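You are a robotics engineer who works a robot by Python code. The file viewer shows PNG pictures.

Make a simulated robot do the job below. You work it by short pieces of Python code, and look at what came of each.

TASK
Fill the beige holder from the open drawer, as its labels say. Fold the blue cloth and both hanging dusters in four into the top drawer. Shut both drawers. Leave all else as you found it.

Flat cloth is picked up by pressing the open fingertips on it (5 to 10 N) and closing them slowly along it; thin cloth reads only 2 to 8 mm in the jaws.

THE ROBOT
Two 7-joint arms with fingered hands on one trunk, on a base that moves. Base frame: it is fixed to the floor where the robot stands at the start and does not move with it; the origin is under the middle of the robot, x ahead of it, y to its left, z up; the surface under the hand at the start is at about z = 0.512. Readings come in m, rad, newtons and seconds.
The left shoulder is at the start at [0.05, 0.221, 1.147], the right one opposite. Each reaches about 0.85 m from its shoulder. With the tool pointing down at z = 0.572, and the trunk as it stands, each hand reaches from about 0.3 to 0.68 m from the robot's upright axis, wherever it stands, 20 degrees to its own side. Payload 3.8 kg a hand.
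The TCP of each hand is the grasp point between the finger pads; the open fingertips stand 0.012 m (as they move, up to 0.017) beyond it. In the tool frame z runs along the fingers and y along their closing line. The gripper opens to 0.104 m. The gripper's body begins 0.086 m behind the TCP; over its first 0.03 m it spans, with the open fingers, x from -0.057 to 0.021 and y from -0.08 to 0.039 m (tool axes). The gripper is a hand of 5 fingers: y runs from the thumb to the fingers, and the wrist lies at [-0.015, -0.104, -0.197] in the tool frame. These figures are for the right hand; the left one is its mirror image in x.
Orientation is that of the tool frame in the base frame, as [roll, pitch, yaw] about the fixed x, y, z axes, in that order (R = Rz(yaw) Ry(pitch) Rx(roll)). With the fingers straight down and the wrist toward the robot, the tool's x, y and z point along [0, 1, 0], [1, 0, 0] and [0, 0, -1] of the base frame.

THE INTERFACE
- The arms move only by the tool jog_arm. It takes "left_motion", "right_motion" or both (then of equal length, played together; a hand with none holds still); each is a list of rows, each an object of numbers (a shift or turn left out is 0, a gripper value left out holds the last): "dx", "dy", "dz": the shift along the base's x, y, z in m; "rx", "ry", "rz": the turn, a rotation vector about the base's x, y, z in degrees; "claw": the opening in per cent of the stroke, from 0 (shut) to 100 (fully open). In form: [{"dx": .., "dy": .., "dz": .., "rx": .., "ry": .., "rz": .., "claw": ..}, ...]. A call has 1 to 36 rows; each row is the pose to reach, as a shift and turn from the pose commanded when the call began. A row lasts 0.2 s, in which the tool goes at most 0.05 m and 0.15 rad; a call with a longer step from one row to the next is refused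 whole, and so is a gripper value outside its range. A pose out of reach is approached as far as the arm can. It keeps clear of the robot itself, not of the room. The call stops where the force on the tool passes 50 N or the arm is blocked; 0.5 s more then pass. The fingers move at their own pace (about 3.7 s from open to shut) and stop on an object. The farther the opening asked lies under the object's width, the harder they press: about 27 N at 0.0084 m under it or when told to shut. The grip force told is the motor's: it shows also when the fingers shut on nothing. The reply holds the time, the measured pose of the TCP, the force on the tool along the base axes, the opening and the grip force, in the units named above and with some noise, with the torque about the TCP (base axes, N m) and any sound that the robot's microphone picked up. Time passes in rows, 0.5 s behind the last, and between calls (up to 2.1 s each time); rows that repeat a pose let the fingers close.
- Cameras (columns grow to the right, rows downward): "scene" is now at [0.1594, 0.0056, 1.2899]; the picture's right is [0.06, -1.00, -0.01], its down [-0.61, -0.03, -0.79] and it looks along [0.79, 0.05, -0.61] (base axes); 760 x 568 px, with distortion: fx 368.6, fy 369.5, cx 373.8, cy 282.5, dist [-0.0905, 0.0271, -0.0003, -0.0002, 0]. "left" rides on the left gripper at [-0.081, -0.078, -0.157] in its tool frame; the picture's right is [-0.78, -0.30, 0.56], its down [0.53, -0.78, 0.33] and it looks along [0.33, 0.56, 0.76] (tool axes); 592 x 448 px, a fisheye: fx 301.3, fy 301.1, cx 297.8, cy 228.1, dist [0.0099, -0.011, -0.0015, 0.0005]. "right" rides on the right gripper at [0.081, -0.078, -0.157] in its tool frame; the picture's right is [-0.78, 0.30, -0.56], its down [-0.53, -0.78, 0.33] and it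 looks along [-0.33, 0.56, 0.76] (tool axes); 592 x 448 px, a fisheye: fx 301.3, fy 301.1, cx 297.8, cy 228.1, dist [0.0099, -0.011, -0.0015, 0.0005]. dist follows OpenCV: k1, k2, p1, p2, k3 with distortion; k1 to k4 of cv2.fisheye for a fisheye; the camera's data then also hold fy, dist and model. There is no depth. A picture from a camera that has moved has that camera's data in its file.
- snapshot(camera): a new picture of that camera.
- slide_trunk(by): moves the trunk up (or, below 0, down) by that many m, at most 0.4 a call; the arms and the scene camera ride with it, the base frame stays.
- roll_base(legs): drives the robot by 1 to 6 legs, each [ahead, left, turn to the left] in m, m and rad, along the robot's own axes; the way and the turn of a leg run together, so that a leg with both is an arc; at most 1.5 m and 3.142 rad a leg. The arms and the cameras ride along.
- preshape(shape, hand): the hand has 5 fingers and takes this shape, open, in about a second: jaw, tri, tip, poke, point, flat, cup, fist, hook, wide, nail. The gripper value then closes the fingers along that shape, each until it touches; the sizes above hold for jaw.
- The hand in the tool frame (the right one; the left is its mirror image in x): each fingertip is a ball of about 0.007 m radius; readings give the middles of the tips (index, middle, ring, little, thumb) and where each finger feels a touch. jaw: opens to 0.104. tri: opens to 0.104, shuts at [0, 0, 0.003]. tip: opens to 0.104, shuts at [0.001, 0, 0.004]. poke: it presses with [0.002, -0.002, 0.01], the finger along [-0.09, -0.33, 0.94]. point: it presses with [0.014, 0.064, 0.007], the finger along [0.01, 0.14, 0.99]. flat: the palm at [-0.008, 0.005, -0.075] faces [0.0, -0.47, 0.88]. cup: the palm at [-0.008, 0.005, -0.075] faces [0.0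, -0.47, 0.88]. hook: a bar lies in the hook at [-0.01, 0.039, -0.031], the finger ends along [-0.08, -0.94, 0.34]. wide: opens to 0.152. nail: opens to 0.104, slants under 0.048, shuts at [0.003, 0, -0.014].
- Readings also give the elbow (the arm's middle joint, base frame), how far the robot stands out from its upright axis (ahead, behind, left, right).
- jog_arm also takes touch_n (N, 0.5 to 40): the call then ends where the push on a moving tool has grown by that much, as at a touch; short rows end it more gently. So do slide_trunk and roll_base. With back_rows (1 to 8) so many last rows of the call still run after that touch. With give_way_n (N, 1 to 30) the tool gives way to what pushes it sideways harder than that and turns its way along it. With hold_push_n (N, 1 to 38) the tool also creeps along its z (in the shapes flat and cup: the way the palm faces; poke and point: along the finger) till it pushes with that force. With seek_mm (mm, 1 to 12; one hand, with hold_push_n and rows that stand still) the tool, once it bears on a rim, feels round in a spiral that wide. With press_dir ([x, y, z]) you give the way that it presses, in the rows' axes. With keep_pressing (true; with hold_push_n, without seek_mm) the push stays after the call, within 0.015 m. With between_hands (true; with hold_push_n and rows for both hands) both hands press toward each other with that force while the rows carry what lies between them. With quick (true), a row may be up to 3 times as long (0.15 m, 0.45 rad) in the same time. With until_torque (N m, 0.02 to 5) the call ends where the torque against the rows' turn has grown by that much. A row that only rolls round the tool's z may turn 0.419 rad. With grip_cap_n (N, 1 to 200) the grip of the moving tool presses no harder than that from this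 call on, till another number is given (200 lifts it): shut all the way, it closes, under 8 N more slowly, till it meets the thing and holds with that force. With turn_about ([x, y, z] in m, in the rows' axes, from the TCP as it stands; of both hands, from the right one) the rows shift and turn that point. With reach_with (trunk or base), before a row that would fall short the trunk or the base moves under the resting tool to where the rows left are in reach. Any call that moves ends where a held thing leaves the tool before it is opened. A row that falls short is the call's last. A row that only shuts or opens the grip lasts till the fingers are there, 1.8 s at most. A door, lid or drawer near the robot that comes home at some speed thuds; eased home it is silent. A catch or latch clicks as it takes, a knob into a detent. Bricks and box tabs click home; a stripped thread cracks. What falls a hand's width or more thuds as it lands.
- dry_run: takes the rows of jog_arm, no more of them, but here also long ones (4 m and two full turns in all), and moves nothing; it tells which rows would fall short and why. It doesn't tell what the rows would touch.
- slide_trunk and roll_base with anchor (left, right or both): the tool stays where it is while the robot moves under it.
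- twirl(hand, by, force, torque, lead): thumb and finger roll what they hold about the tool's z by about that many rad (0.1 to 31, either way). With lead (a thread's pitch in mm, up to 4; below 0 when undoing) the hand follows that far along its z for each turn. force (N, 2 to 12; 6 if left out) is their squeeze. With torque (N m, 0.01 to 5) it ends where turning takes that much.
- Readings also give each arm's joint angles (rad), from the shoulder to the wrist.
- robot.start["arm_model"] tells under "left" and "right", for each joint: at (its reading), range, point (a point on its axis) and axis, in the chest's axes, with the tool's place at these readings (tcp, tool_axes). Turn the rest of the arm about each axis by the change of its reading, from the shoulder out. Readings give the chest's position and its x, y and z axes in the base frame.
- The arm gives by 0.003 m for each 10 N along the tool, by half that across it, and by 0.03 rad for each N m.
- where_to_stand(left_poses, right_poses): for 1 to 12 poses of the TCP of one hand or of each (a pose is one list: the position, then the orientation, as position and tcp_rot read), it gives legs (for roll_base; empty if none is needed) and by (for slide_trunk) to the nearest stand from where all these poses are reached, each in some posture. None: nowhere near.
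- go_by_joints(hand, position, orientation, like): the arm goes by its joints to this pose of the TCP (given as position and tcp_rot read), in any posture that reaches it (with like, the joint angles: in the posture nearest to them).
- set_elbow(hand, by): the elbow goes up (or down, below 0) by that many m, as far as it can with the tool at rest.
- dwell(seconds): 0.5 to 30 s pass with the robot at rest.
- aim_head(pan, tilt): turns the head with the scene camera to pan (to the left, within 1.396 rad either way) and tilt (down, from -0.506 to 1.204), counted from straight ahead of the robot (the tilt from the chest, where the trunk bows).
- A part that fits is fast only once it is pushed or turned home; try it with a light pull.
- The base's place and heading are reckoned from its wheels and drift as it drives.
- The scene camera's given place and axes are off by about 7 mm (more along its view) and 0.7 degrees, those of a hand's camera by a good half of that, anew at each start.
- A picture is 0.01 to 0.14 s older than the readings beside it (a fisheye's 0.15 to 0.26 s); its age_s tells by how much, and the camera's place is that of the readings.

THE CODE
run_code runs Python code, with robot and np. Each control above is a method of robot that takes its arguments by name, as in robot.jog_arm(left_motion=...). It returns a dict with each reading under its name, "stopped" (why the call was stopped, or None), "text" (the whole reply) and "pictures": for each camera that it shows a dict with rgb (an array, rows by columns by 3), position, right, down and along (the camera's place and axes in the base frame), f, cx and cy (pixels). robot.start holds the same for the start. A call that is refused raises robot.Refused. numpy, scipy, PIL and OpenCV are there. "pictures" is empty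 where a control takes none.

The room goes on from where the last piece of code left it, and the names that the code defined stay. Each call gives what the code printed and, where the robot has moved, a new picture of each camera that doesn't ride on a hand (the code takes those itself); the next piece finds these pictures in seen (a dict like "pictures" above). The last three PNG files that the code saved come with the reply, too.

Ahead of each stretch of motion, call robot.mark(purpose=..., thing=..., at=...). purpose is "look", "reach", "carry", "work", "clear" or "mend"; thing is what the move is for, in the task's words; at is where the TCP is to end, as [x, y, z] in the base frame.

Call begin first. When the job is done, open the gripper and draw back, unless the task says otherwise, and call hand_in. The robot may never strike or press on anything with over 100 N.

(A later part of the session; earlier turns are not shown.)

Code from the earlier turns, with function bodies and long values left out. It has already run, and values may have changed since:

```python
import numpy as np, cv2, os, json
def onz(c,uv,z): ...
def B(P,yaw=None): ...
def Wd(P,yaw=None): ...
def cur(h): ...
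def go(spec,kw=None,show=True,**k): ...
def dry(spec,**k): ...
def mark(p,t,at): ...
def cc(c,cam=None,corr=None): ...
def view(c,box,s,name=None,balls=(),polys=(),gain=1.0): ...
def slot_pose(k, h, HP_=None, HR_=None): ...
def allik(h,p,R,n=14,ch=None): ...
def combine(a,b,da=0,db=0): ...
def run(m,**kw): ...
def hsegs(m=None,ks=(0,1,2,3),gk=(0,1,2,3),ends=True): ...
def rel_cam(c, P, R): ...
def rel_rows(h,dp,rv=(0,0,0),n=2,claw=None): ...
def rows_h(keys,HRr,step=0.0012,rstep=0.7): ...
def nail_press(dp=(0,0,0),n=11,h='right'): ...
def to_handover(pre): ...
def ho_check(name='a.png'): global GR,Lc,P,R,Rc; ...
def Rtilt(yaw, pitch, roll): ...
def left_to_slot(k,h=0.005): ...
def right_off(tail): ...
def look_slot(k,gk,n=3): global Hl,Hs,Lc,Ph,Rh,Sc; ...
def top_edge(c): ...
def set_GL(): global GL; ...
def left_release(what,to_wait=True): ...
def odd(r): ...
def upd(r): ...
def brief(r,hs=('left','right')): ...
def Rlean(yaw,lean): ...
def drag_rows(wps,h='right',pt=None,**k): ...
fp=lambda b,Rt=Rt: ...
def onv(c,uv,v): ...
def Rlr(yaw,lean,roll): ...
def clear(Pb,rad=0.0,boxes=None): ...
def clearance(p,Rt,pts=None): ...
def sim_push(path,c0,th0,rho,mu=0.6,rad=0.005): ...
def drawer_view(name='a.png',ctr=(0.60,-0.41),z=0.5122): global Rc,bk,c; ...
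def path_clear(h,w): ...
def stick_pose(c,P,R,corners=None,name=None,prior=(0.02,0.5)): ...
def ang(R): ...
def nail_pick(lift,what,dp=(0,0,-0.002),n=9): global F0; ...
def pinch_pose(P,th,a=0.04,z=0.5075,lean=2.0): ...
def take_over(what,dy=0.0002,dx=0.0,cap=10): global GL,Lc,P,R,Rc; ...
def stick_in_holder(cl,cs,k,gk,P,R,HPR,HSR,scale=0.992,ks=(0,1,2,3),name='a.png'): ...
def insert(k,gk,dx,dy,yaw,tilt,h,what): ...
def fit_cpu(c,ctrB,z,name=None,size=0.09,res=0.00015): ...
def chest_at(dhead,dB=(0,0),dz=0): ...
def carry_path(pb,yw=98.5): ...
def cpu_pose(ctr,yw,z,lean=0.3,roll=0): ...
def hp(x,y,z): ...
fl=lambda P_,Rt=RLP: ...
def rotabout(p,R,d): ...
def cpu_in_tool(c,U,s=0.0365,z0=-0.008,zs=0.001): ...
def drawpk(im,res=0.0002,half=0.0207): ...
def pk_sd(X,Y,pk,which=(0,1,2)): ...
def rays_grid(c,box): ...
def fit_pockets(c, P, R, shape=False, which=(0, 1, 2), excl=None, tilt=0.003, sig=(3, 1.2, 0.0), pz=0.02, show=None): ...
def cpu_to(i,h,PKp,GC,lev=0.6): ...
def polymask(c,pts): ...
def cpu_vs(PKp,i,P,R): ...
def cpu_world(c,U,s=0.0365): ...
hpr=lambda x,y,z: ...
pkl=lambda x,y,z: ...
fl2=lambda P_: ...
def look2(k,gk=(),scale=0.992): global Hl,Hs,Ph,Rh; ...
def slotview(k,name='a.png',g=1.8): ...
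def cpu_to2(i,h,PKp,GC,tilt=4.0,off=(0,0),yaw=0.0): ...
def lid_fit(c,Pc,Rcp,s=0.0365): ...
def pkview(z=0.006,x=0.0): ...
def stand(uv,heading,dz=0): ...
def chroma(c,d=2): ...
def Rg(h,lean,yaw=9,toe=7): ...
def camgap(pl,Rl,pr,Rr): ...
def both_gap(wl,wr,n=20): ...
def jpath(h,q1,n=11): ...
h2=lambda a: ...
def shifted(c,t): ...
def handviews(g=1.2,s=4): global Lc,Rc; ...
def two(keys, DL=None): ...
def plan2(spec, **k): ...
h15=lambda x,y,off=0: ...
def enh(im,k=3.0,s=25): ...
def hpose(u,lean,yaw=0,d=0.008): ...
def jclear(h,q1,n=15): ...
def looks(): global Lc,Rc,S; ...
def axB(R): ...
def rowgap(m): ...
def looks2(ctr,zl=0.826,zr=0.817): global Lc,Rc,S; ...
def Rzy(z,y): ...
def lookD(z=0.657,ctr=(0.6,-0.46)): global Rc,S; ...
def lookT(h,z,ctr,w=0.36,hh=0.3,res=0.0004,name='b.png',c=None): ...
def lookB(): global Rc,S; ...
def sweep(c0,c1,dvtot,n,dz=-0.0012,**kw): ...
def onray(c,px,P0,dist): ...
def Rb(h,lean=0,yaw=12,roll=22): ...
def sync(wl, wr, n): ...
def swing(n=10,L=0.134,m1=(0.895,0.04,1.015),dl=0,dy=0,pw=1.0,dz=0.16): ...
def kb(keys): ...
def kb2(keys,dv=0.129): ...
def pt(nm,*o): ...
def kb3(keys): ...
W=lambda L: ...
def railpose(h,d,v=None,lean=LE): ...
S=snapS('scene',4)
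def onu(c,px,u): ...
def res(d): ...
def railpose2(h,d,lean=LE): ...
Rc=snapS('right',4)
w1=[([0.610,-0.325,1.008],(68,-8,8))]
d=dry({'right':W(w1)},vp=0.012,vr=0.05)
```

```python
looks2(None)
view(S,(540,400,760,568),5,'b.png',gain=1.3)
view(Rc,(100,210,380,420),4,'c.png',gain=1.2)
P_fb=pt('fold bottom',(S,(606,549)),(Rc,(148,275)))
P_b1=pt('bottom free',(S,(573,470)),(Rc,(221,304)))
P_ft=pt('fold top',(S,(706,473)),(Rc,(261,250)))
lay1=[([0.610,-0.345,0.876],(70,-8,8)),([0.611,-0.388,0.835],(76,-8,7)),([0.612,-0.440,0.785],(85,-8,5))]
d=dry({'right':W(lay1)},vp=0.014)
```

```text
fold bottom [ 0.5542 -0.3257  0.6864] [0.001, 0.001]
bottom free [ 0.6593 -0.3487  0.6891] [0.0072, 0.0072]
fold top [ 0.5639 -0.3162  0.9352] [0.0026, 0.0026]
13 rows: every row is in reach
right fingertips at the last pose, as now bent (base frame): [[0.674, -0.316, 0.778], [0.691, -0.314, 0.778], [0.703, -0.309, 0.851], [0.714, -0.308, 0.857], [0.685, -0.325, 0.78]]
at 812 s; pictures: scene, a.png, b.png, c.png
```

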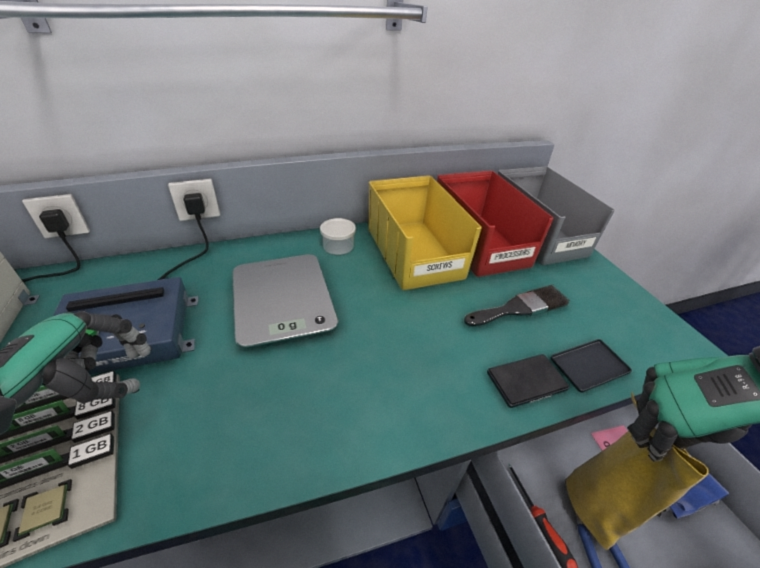

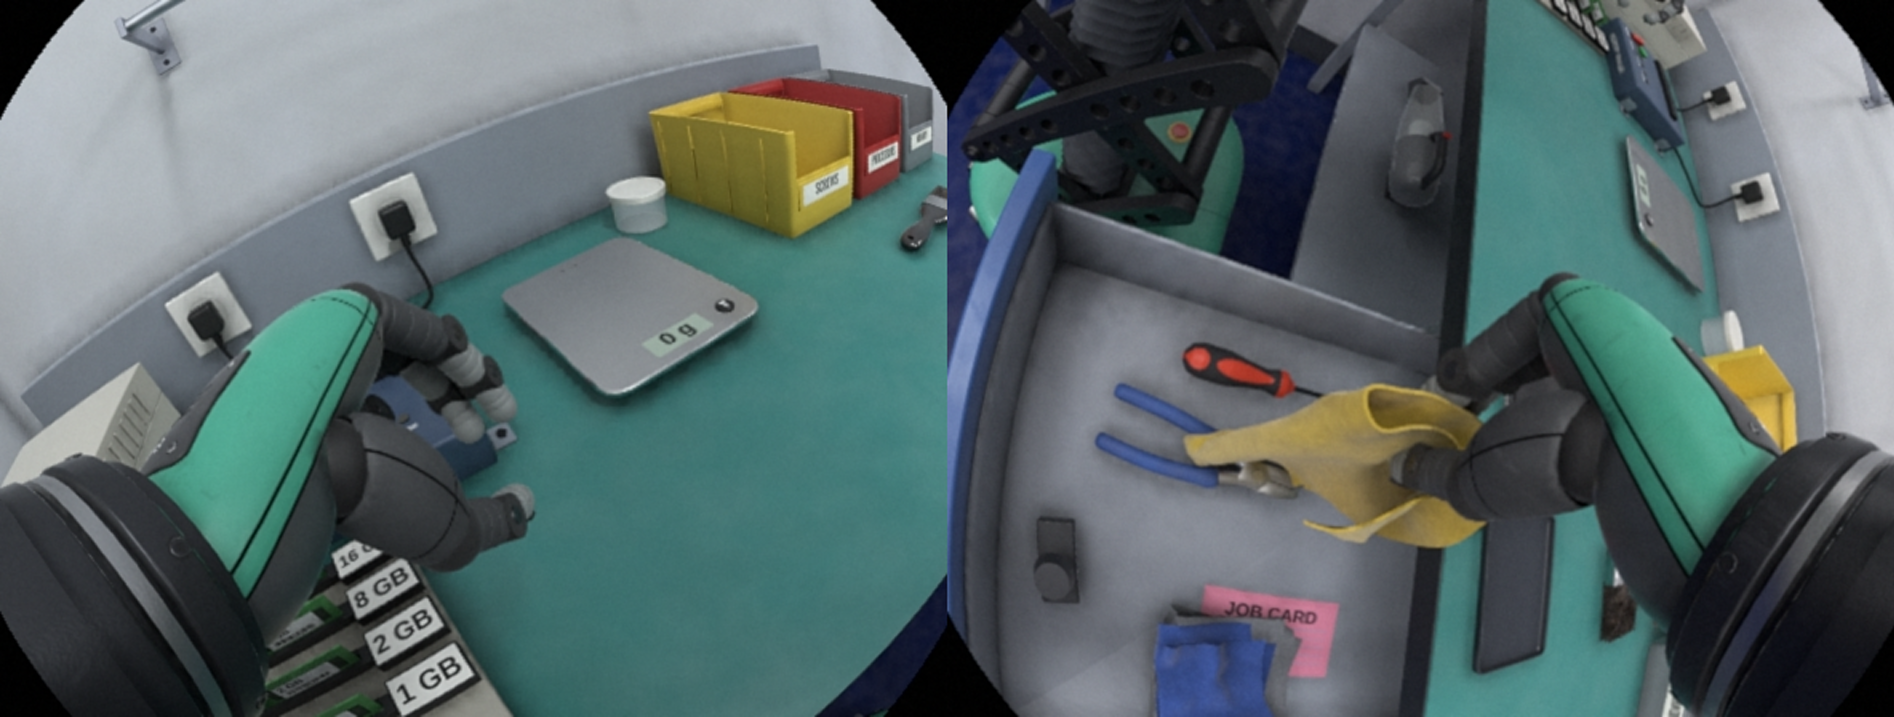

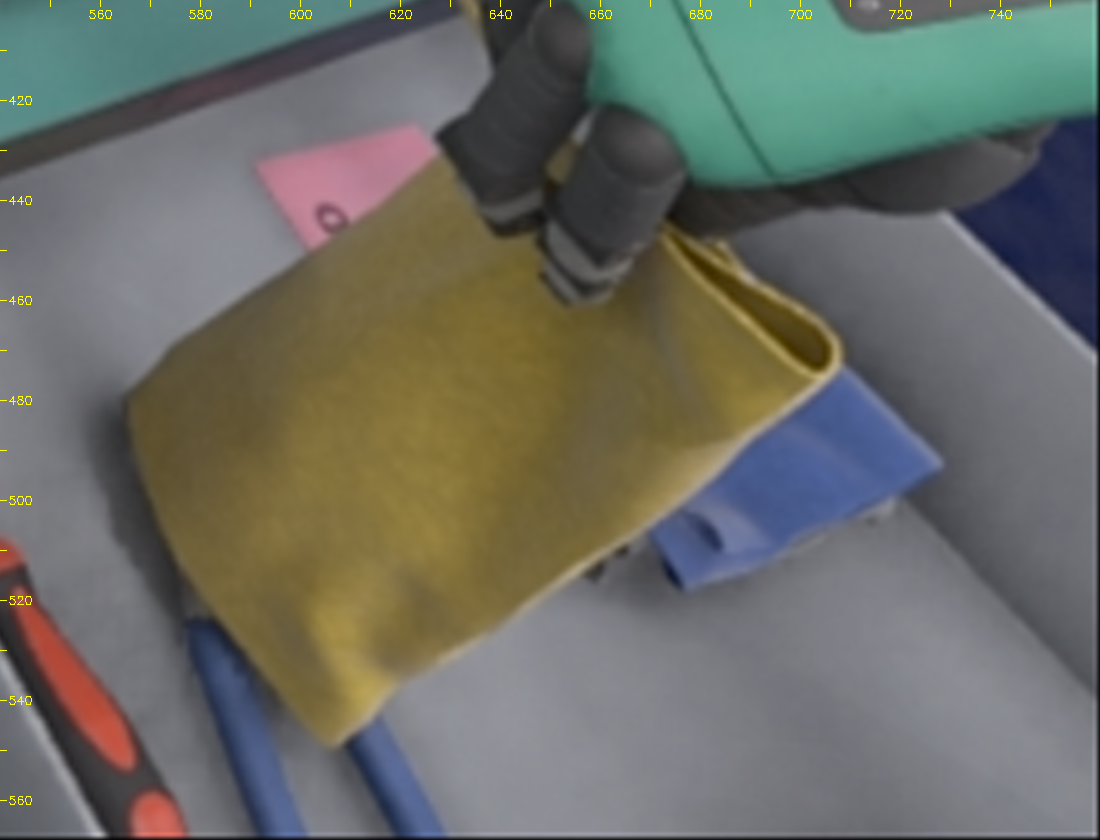

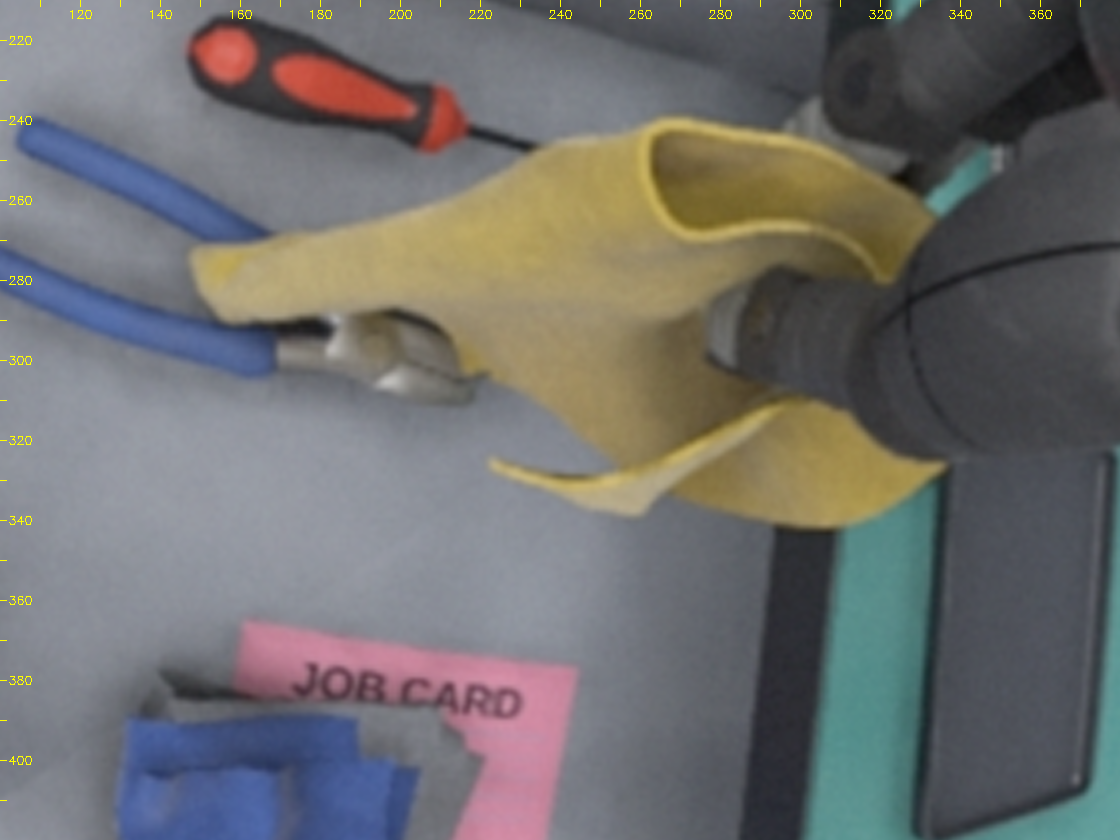

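```python
lay1=[([0.610,-0.350,0.882],(70,-8,8)),([0.611,-0.390,0.847],(76,-8,7)),([0.612,-0.444,0.787],(85,-8,5))]
mark('work','yellow duster',Wd(lay1[-1][0]))
r=go({'right':W(lay1)},vp=0.014)
looks2(None)
view(S,(540,380,760,568),5,'b.png',gain=1.3)
view(Rc,(80,130,400,400),3,'c.png',gain=1.2)
```

```text
t 815.0 stopped: None
  right B [ 0.6125 -0.4447  0.7862] F [-0.7, -0.8, -0.7]  w 0.0 gf 15.8 elb [ 0.35 -0.41  1.18] q [ 1.39  1.97 -1.86  1.71  2.21 -1.1  -2.12] touch None
at 815 s; pictures: scene, a.png, b.png, c.png
```

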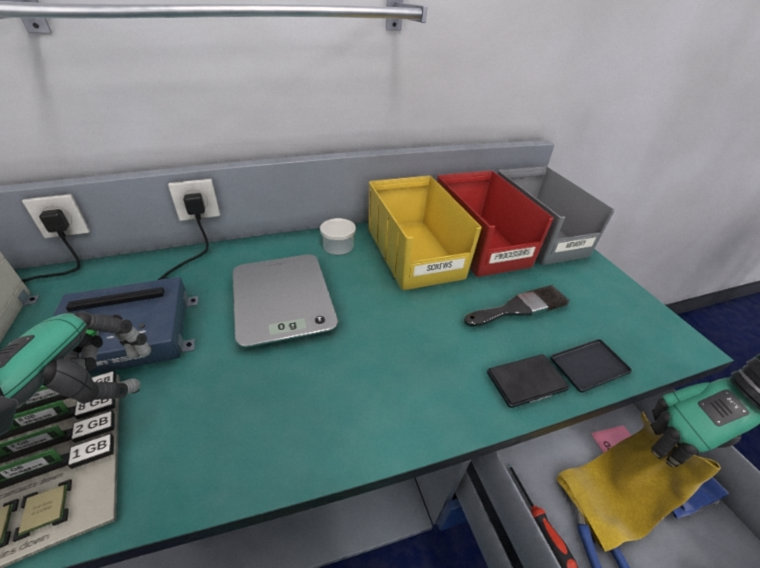

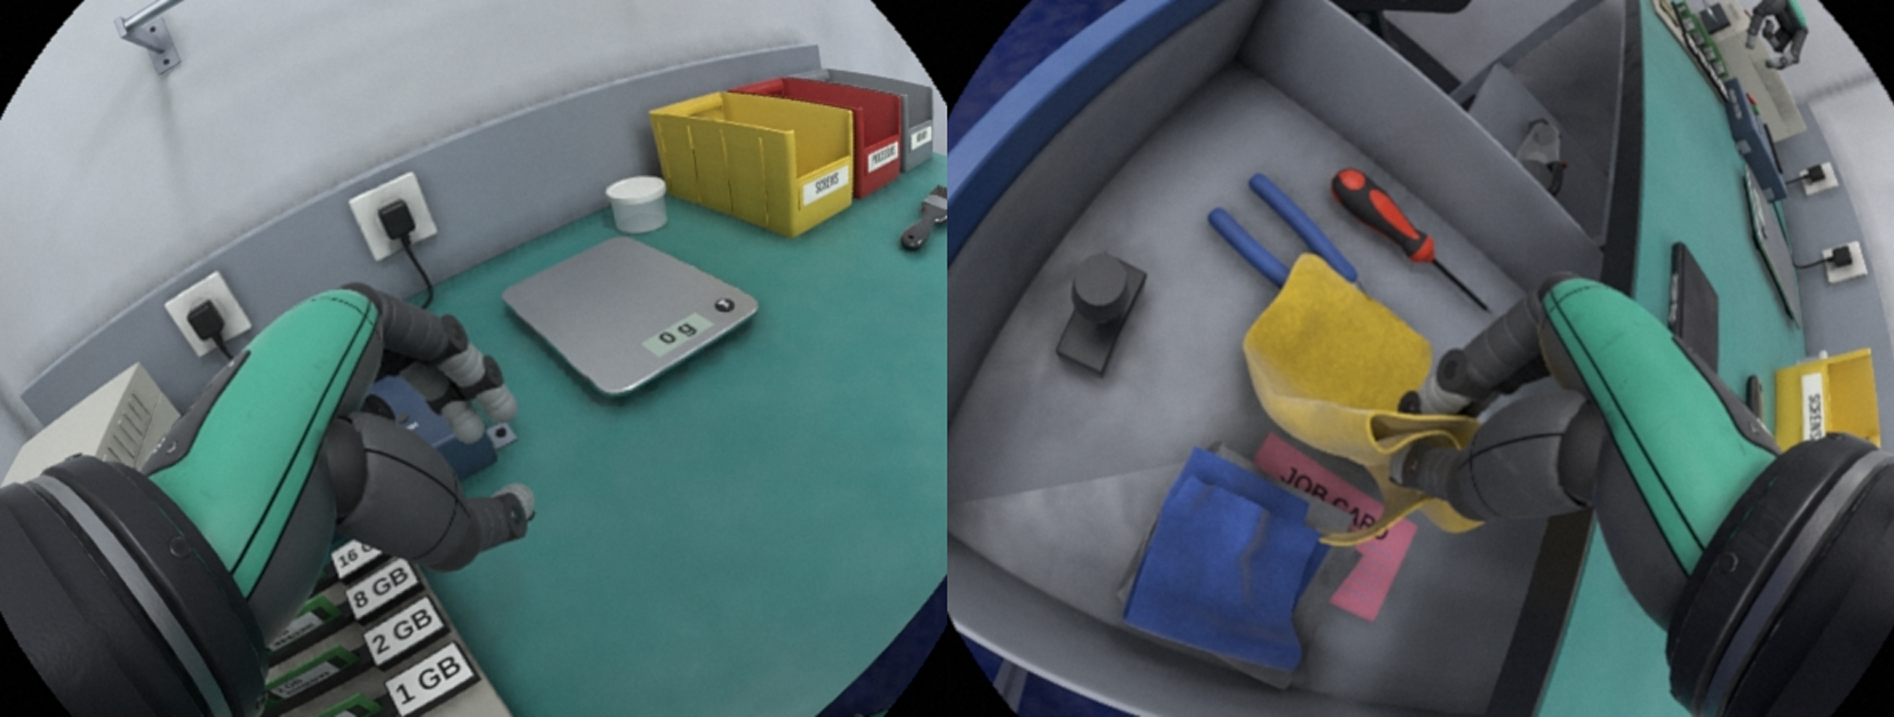

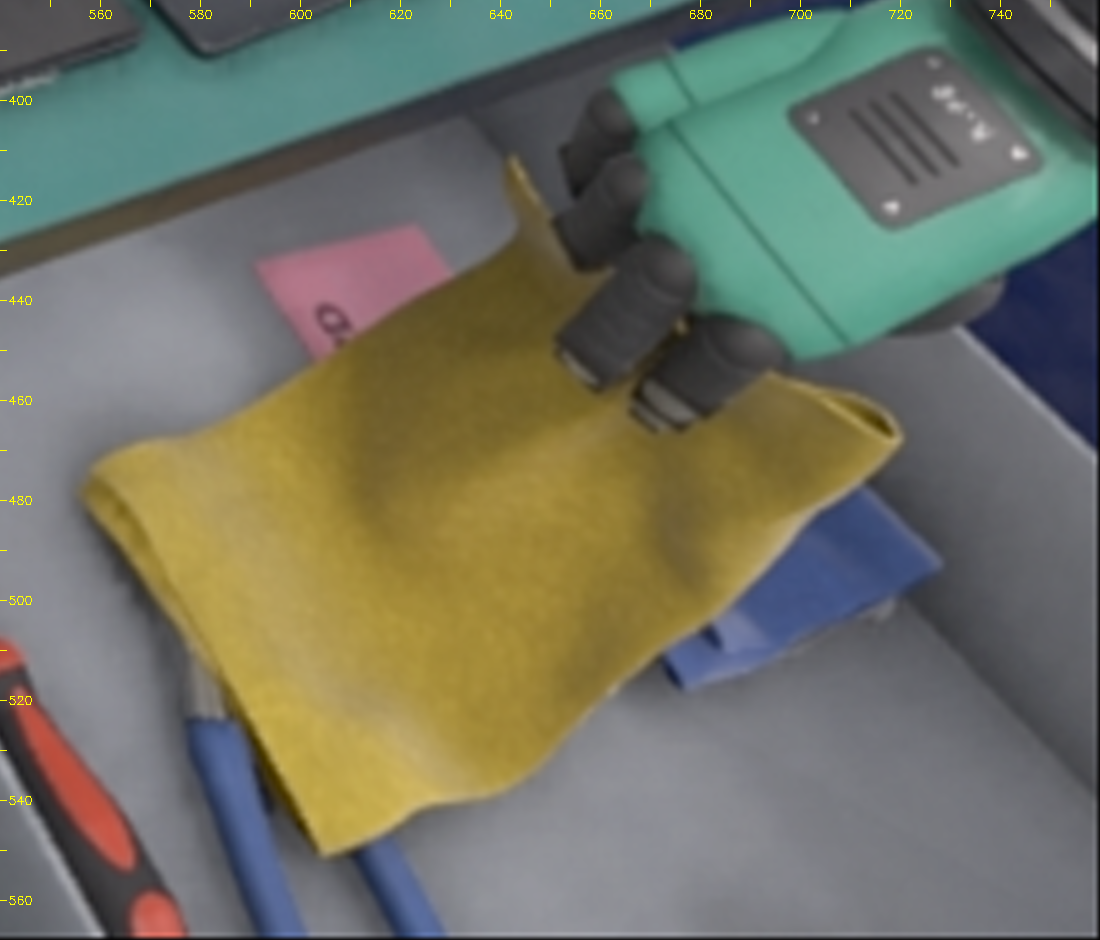

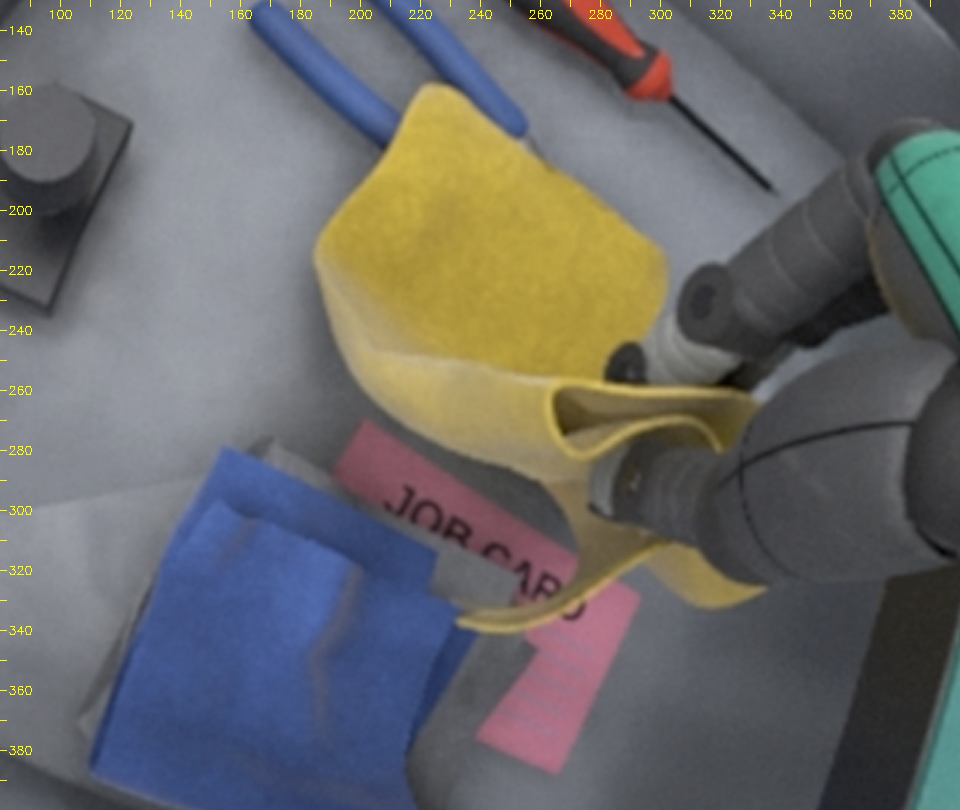

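```python
A1=pt('bottom near',(S,(605,551)),(Rc,(223,158)))
A2=pt('bottom far',(S,(557,478)),(Rc,(301,213)))
T1=pt('fold top',(S,(720,466)),(Rc,(265,270)))
T2=pt('finger-side top corner',(S,(642,411)),(Rc,(335,326)))
p,R=cur('right'); print(B(p),axB(R))
for n,T in (('T1',T1),('T2',T2)):
    Tw=T if np.linalg.norm(B(T)-B(p))<0.15 else Wd(T)
    print(n,R.inv().apply(Tw-p))
c_=lookT('right',0.665,(0.6,-0.41),w=0.36,hh=0.28,res=0.0004,name='a.png',c=Rc)
c_=lookT('scene',0.665,(0.6,-0.41),w=0.36,hh=0.28,res=0.0004,name='b.png',c=S)
```

```text
bottom near [ 0.5531 -0.331   0.6731] [0.0011, 0.0011]
bottom far [ 0.6661 -0.3299  0.6682] [0.0023, 0.0023]
fold top [ 0.5739 -0.4584  0.8265] [0.0032, 0.0032]
finger-side top corner [ 0.6792 -0.4598  0.7776] [0.0118, 0.0118]
[ 0.6125 -0.4447  0.7862] [[-0.99  0.07 -0.09]
 [ 0.08  0.99 -0.14]
 [ 0.08 -0.14 -0.99]]
T1 [ 0.0336 -0.0223 -0.0409]
T2 [ 0.0235 -0.1349  0.0253]
at 815 s; pictures: a.png, b.png
```

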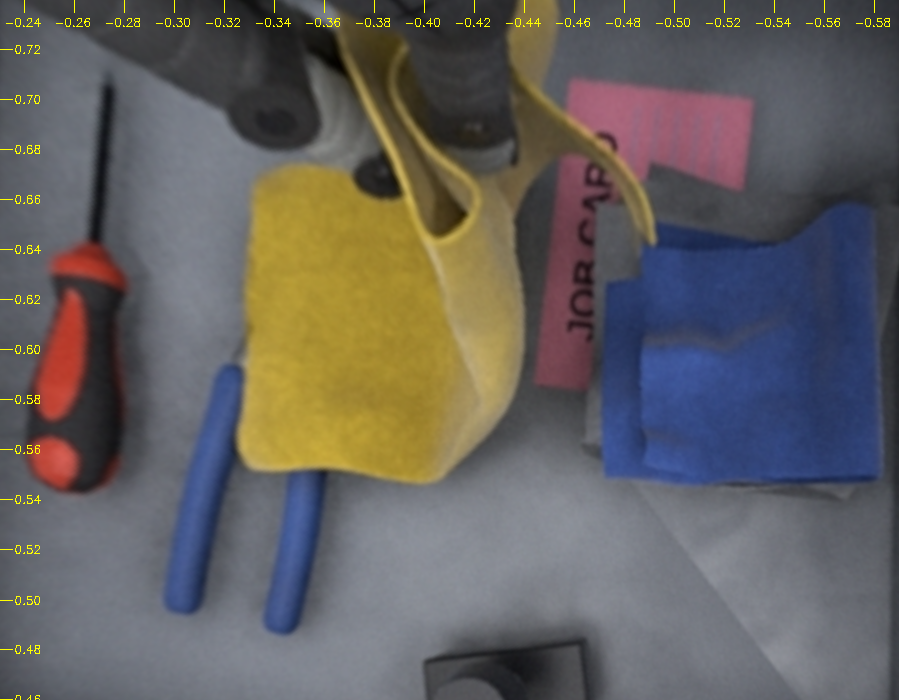

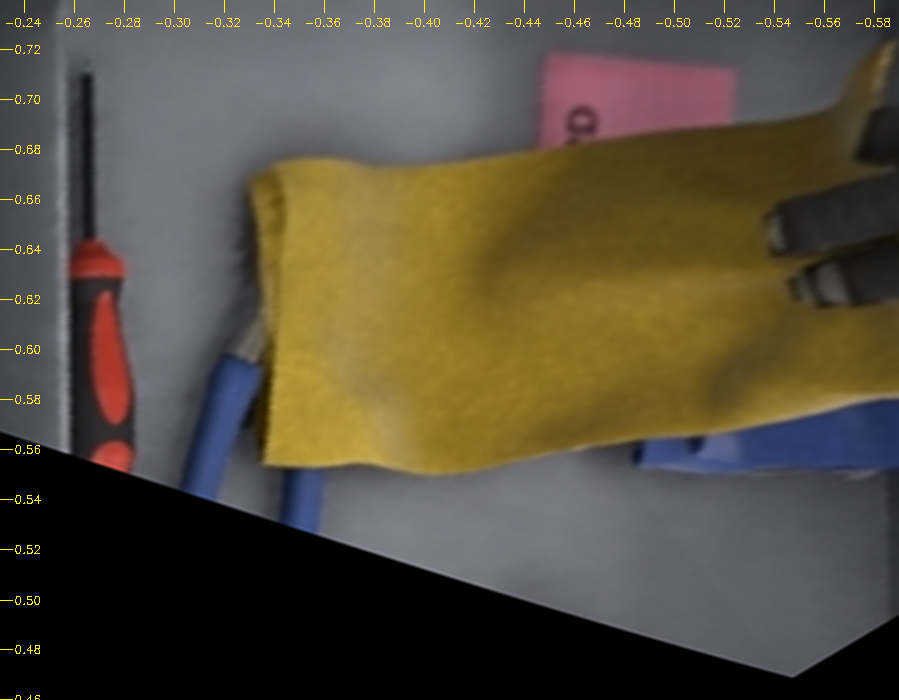

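```python
lay2=[([0.609,-0.437,0.762],(87,-12,6)),([0.605,-0.404,0.731],(90,-23,7)),([0.603,-0.368,0.701],(90,-34,8))]
d=dry({'right':W(lay2)},vp=0.012,vr=0.07)
if d['text'].startswith('every row'):
    mark('work','yellow duster',Wd(lay2[-1][0]))
    r=go({'right':W(lay2)},kw=dict(touch_n=5),vp=0.012,vr=0.07)
    looks2(None)
    view(S,(520,380,740,568),5,'b.png',gain=1.3)
    view(Rc,(120,150,440,420),3,'c.png',gain=1.2)
```

```text
12 rows: every row is in reach
right fingertips at the last pose, as now bent (base frame): [[0.652, -0.25, 0.695], [0.668, -0.246, 0.694], [0.67, -0.209, 0.759], [0.681, -0.204, 0.765], [0.663, -0.256, 0.701]]
t 820.5 stopped: None
  right B [ 0.6036 -0.3673  0.7008] F [0.1, -0.2, 0.1]  w 0.0 gf 16.7 elb [ 0.39 -0.42  1.17] q [ 1.13  1.82 -1.93  2.13  1.1  -0.62 -1.15] touch None
at 821 s; pictures: scene, a.png, b.png, c.png
```

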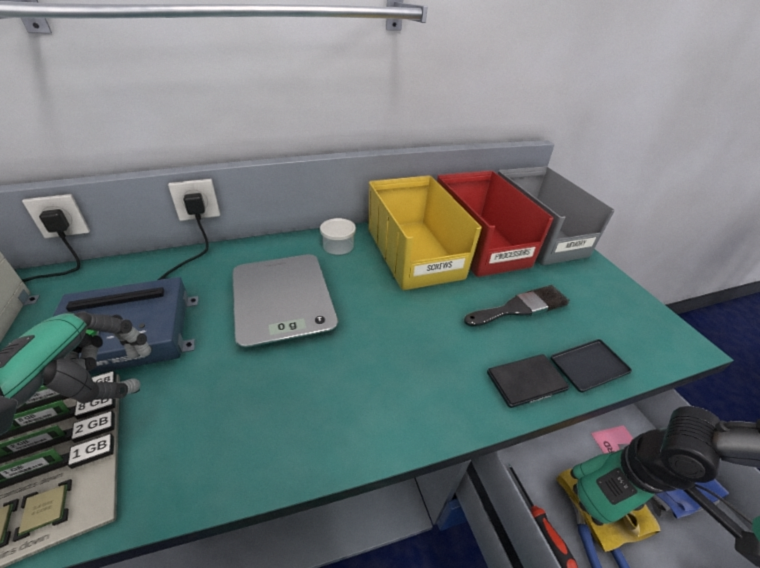

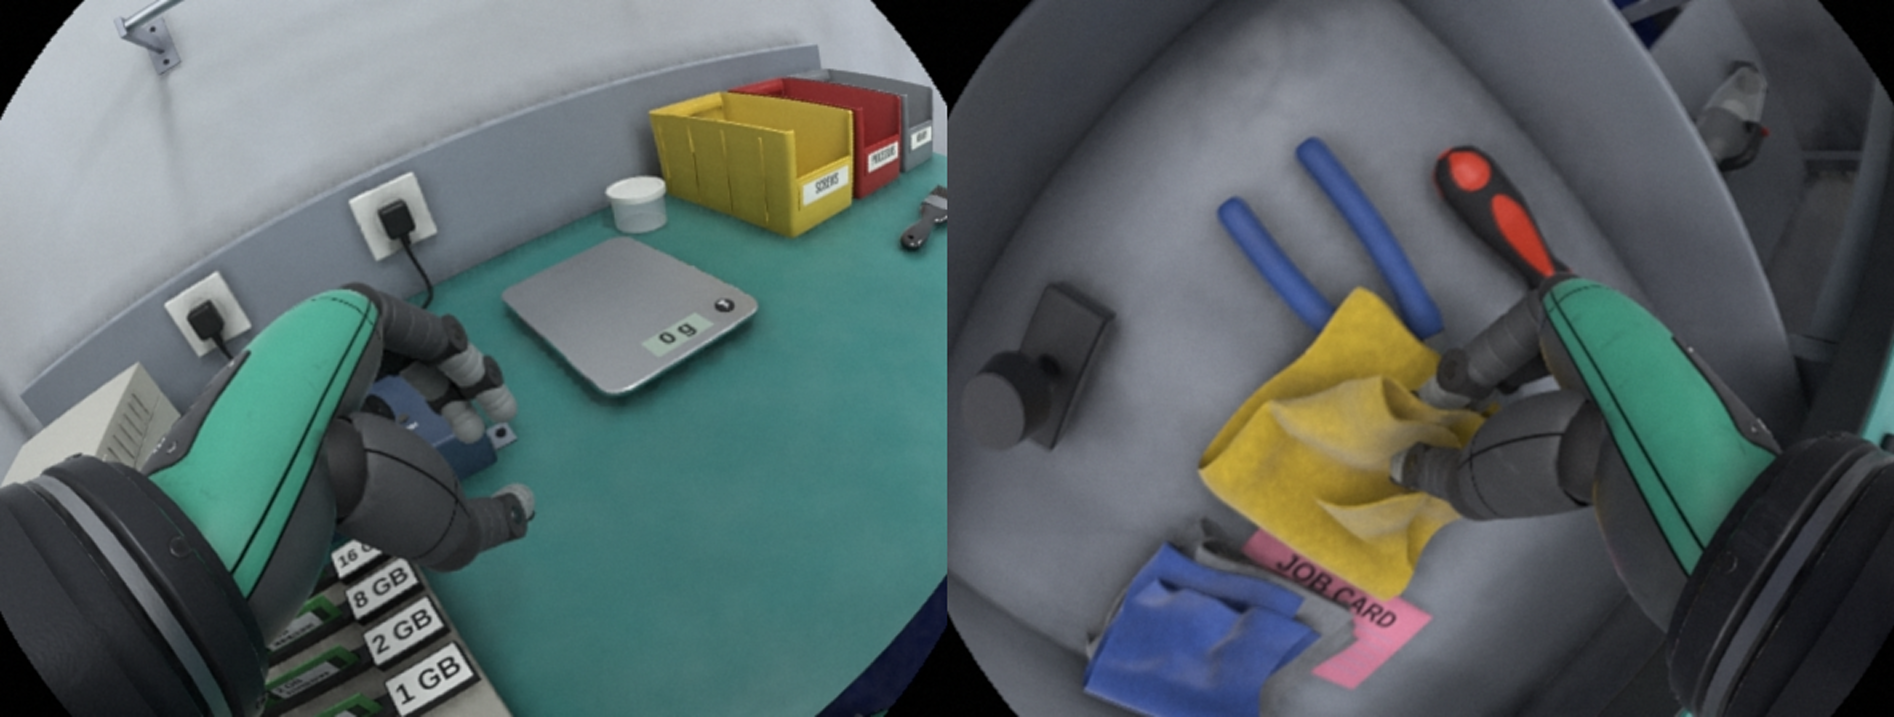

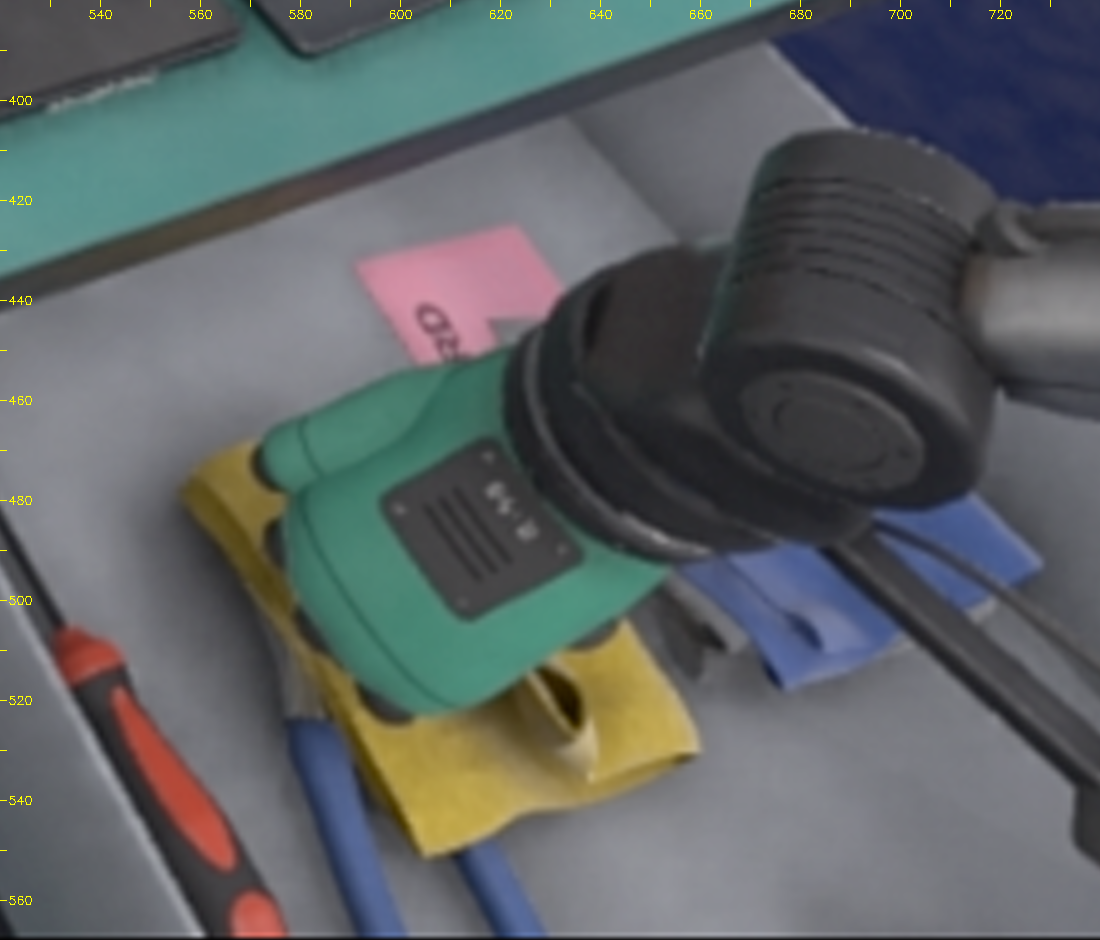

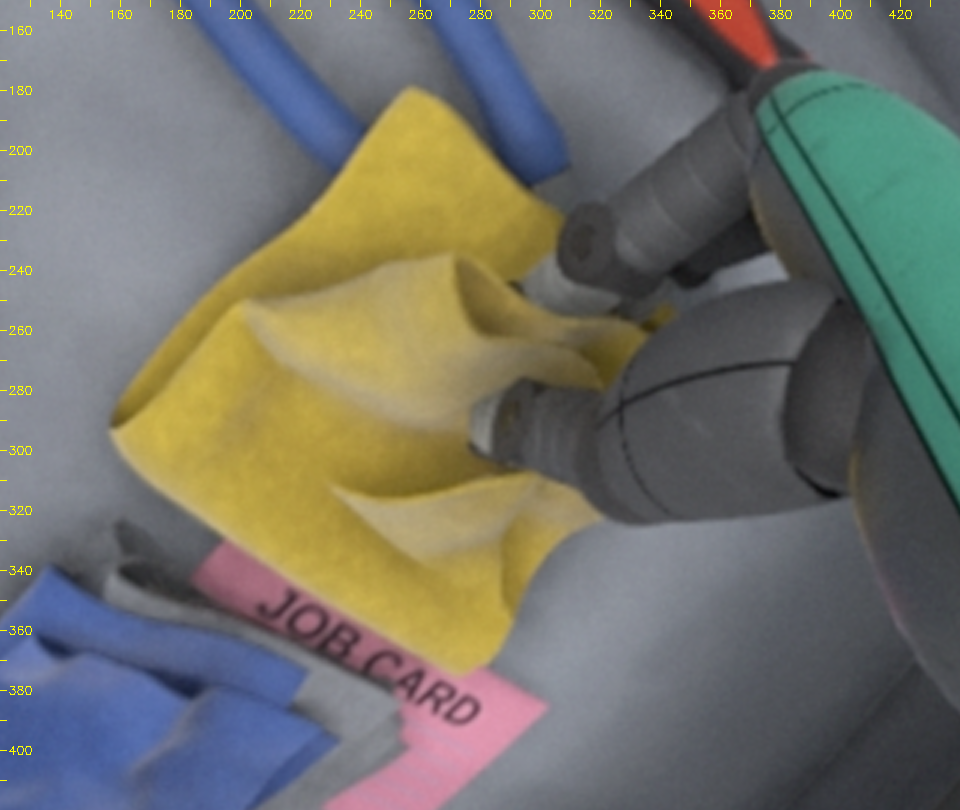

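```python
F1=pt('fold near',(S,(660,530)),(Rc,(157,293)))
K1=pt('kink near',(S,(638,535.5)),(Rc,(201,250)))
T1=pt('top near',(S,(636,527)),(Rc,(271,236)))
T1=pt('top near b',(S,(637,524)),(Rc,(278,255)))
A1=pt('bottom near',(S,(605,551)),(Rc,(257,179)))
for z in (0.66,0.67,0.68,0.69,0.70): print(z,'far fold',B(onz(Rc,(277,374),z)),'dog ear tip',B(onz(Rc,(231,312),z)),'ear bend',B(onz(Rc,(287,330),z)))
c_=lookT('right',0.668,(0.61,-0.40),w=0.28,hh=0.22,res=0.0003,name='a.png',c=Rc)
view(Rc,(190,220,350,380),6,'b.png',gain=1.3)
```

```text
fold near [ 0.5454 -0.4345  0.6722] [0.0041, 0.0041]
kink near [ 0.5507 -0.3896  0.6796] [0.0035, 0.0035]
top near [ 0.5589 -0.3542  0.7357] [0.0028, 0.0028]
top near b [ 0.5635 -0.358   0.7389] [0.0001, 0.0001]
bottom near [ 0.552  -0.3307  0.6724] [0.0023, 0.0023]
0.66 far fold [ 0.6748 -0.452   0.66  ] dog ear tip [ 0.5999 -0.4198  0.66  ] ear bend [ 0.6517 -0.4096  0.66  ]
0.67 far fold [ 0.6664 -0.4471  0.67  ] dog ear tip [ 0.5951 -0.4165  0.67  ] ear bend [ 0.6444 -0.4068  0.67  ]
0.68 far fold [ 0.658  -0.4421  0.68  ] dog ear tip [ 0.5904 -0.4131  0.68  ] ear bend [ 0.6371 -0.4039  0.68  ]
0.69 far fold [ 0.6496 -0.4372  0.69  ] dog ear tip [ 0.5856 -0.4097  0.69  ] ear bend [ 0.6298 -0.4011  0.69  ]
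0.7 far fold [ 0.6411 -0.4323  0.7   ] dog ear tip [ 0.5808 -0.4064  0.7   ] ear bend [ 0.6225 -0.3982  0.7   ]
at 821 s; pictures: a.png, b.png
```

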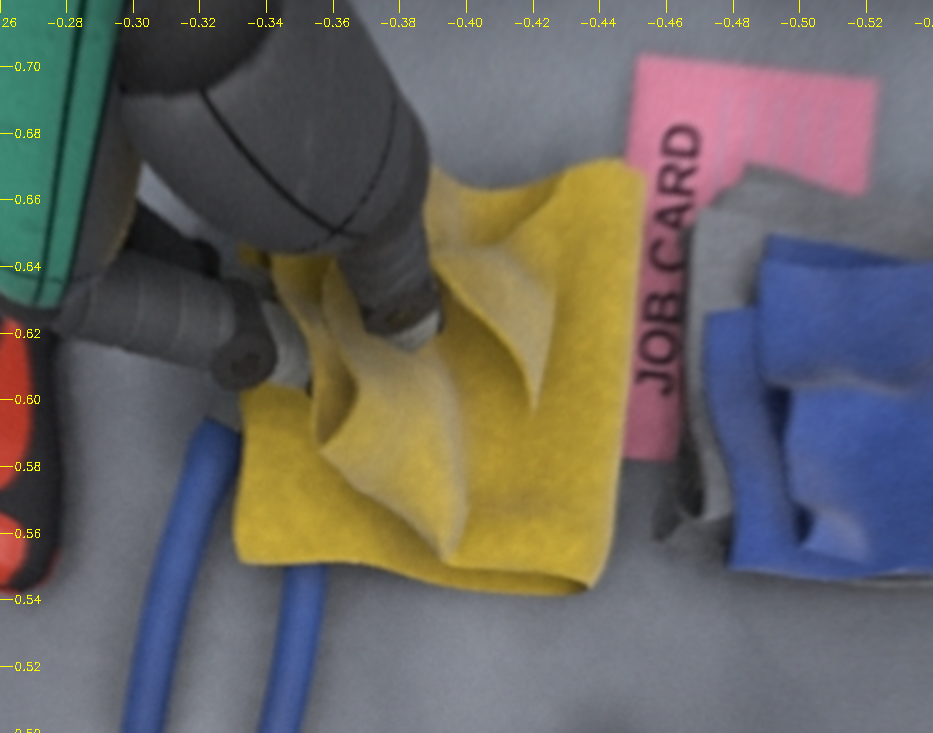

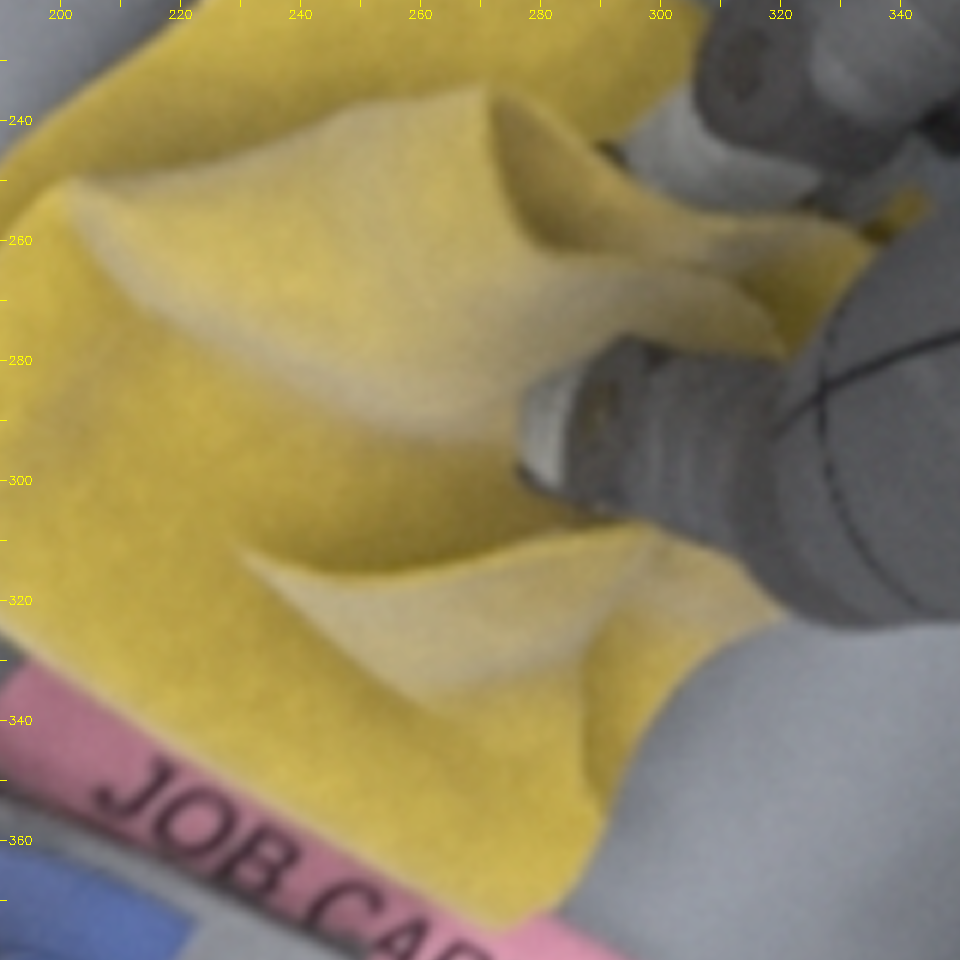

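```python
lay3=[([0.603,-0.363,0.704],(102,-52,8))]
d=dry({'right':W(lay3)},vp=0.012,vr=0.07)
if d['text'].startswith('every row'):
    mark('work','yellow duster',Wd(lay3[-1][0]))
    r=go({'right':W(lay3)},kw=dict(touch_n=4),vp=0.012,vr=0.07)
    looks2(None)
    view(S,(520,380,740,568),5,'b.png',gain=1.3)
    view(Rc,(120,150,440,420),3,'c.png',gain=1.2)
```

```text
7 rows: every row is in reach
right fingertips at the last pose, as now bent (base frame): [[0.652, -0.25, 0.698], [0.667, -0.242, 0.698], [0.654, -0.189, 0.749], [0.663, -0.18, 0.753], [0.663, -0.25, 0.707]]
t 822.9 stopped: None
  right B [ 0.6024 -0.3635  0.7036] F [0.4, 0.1, -0.4]  w 0.0 gf 16.0 elb [ 0.42 -0.43  1.16] q [ 1.09  1.71 -2.    2.26  0.44 -0.88 -0.77] touch None
at 823 s; pictures: scene, a.png, b.png, c.png
```

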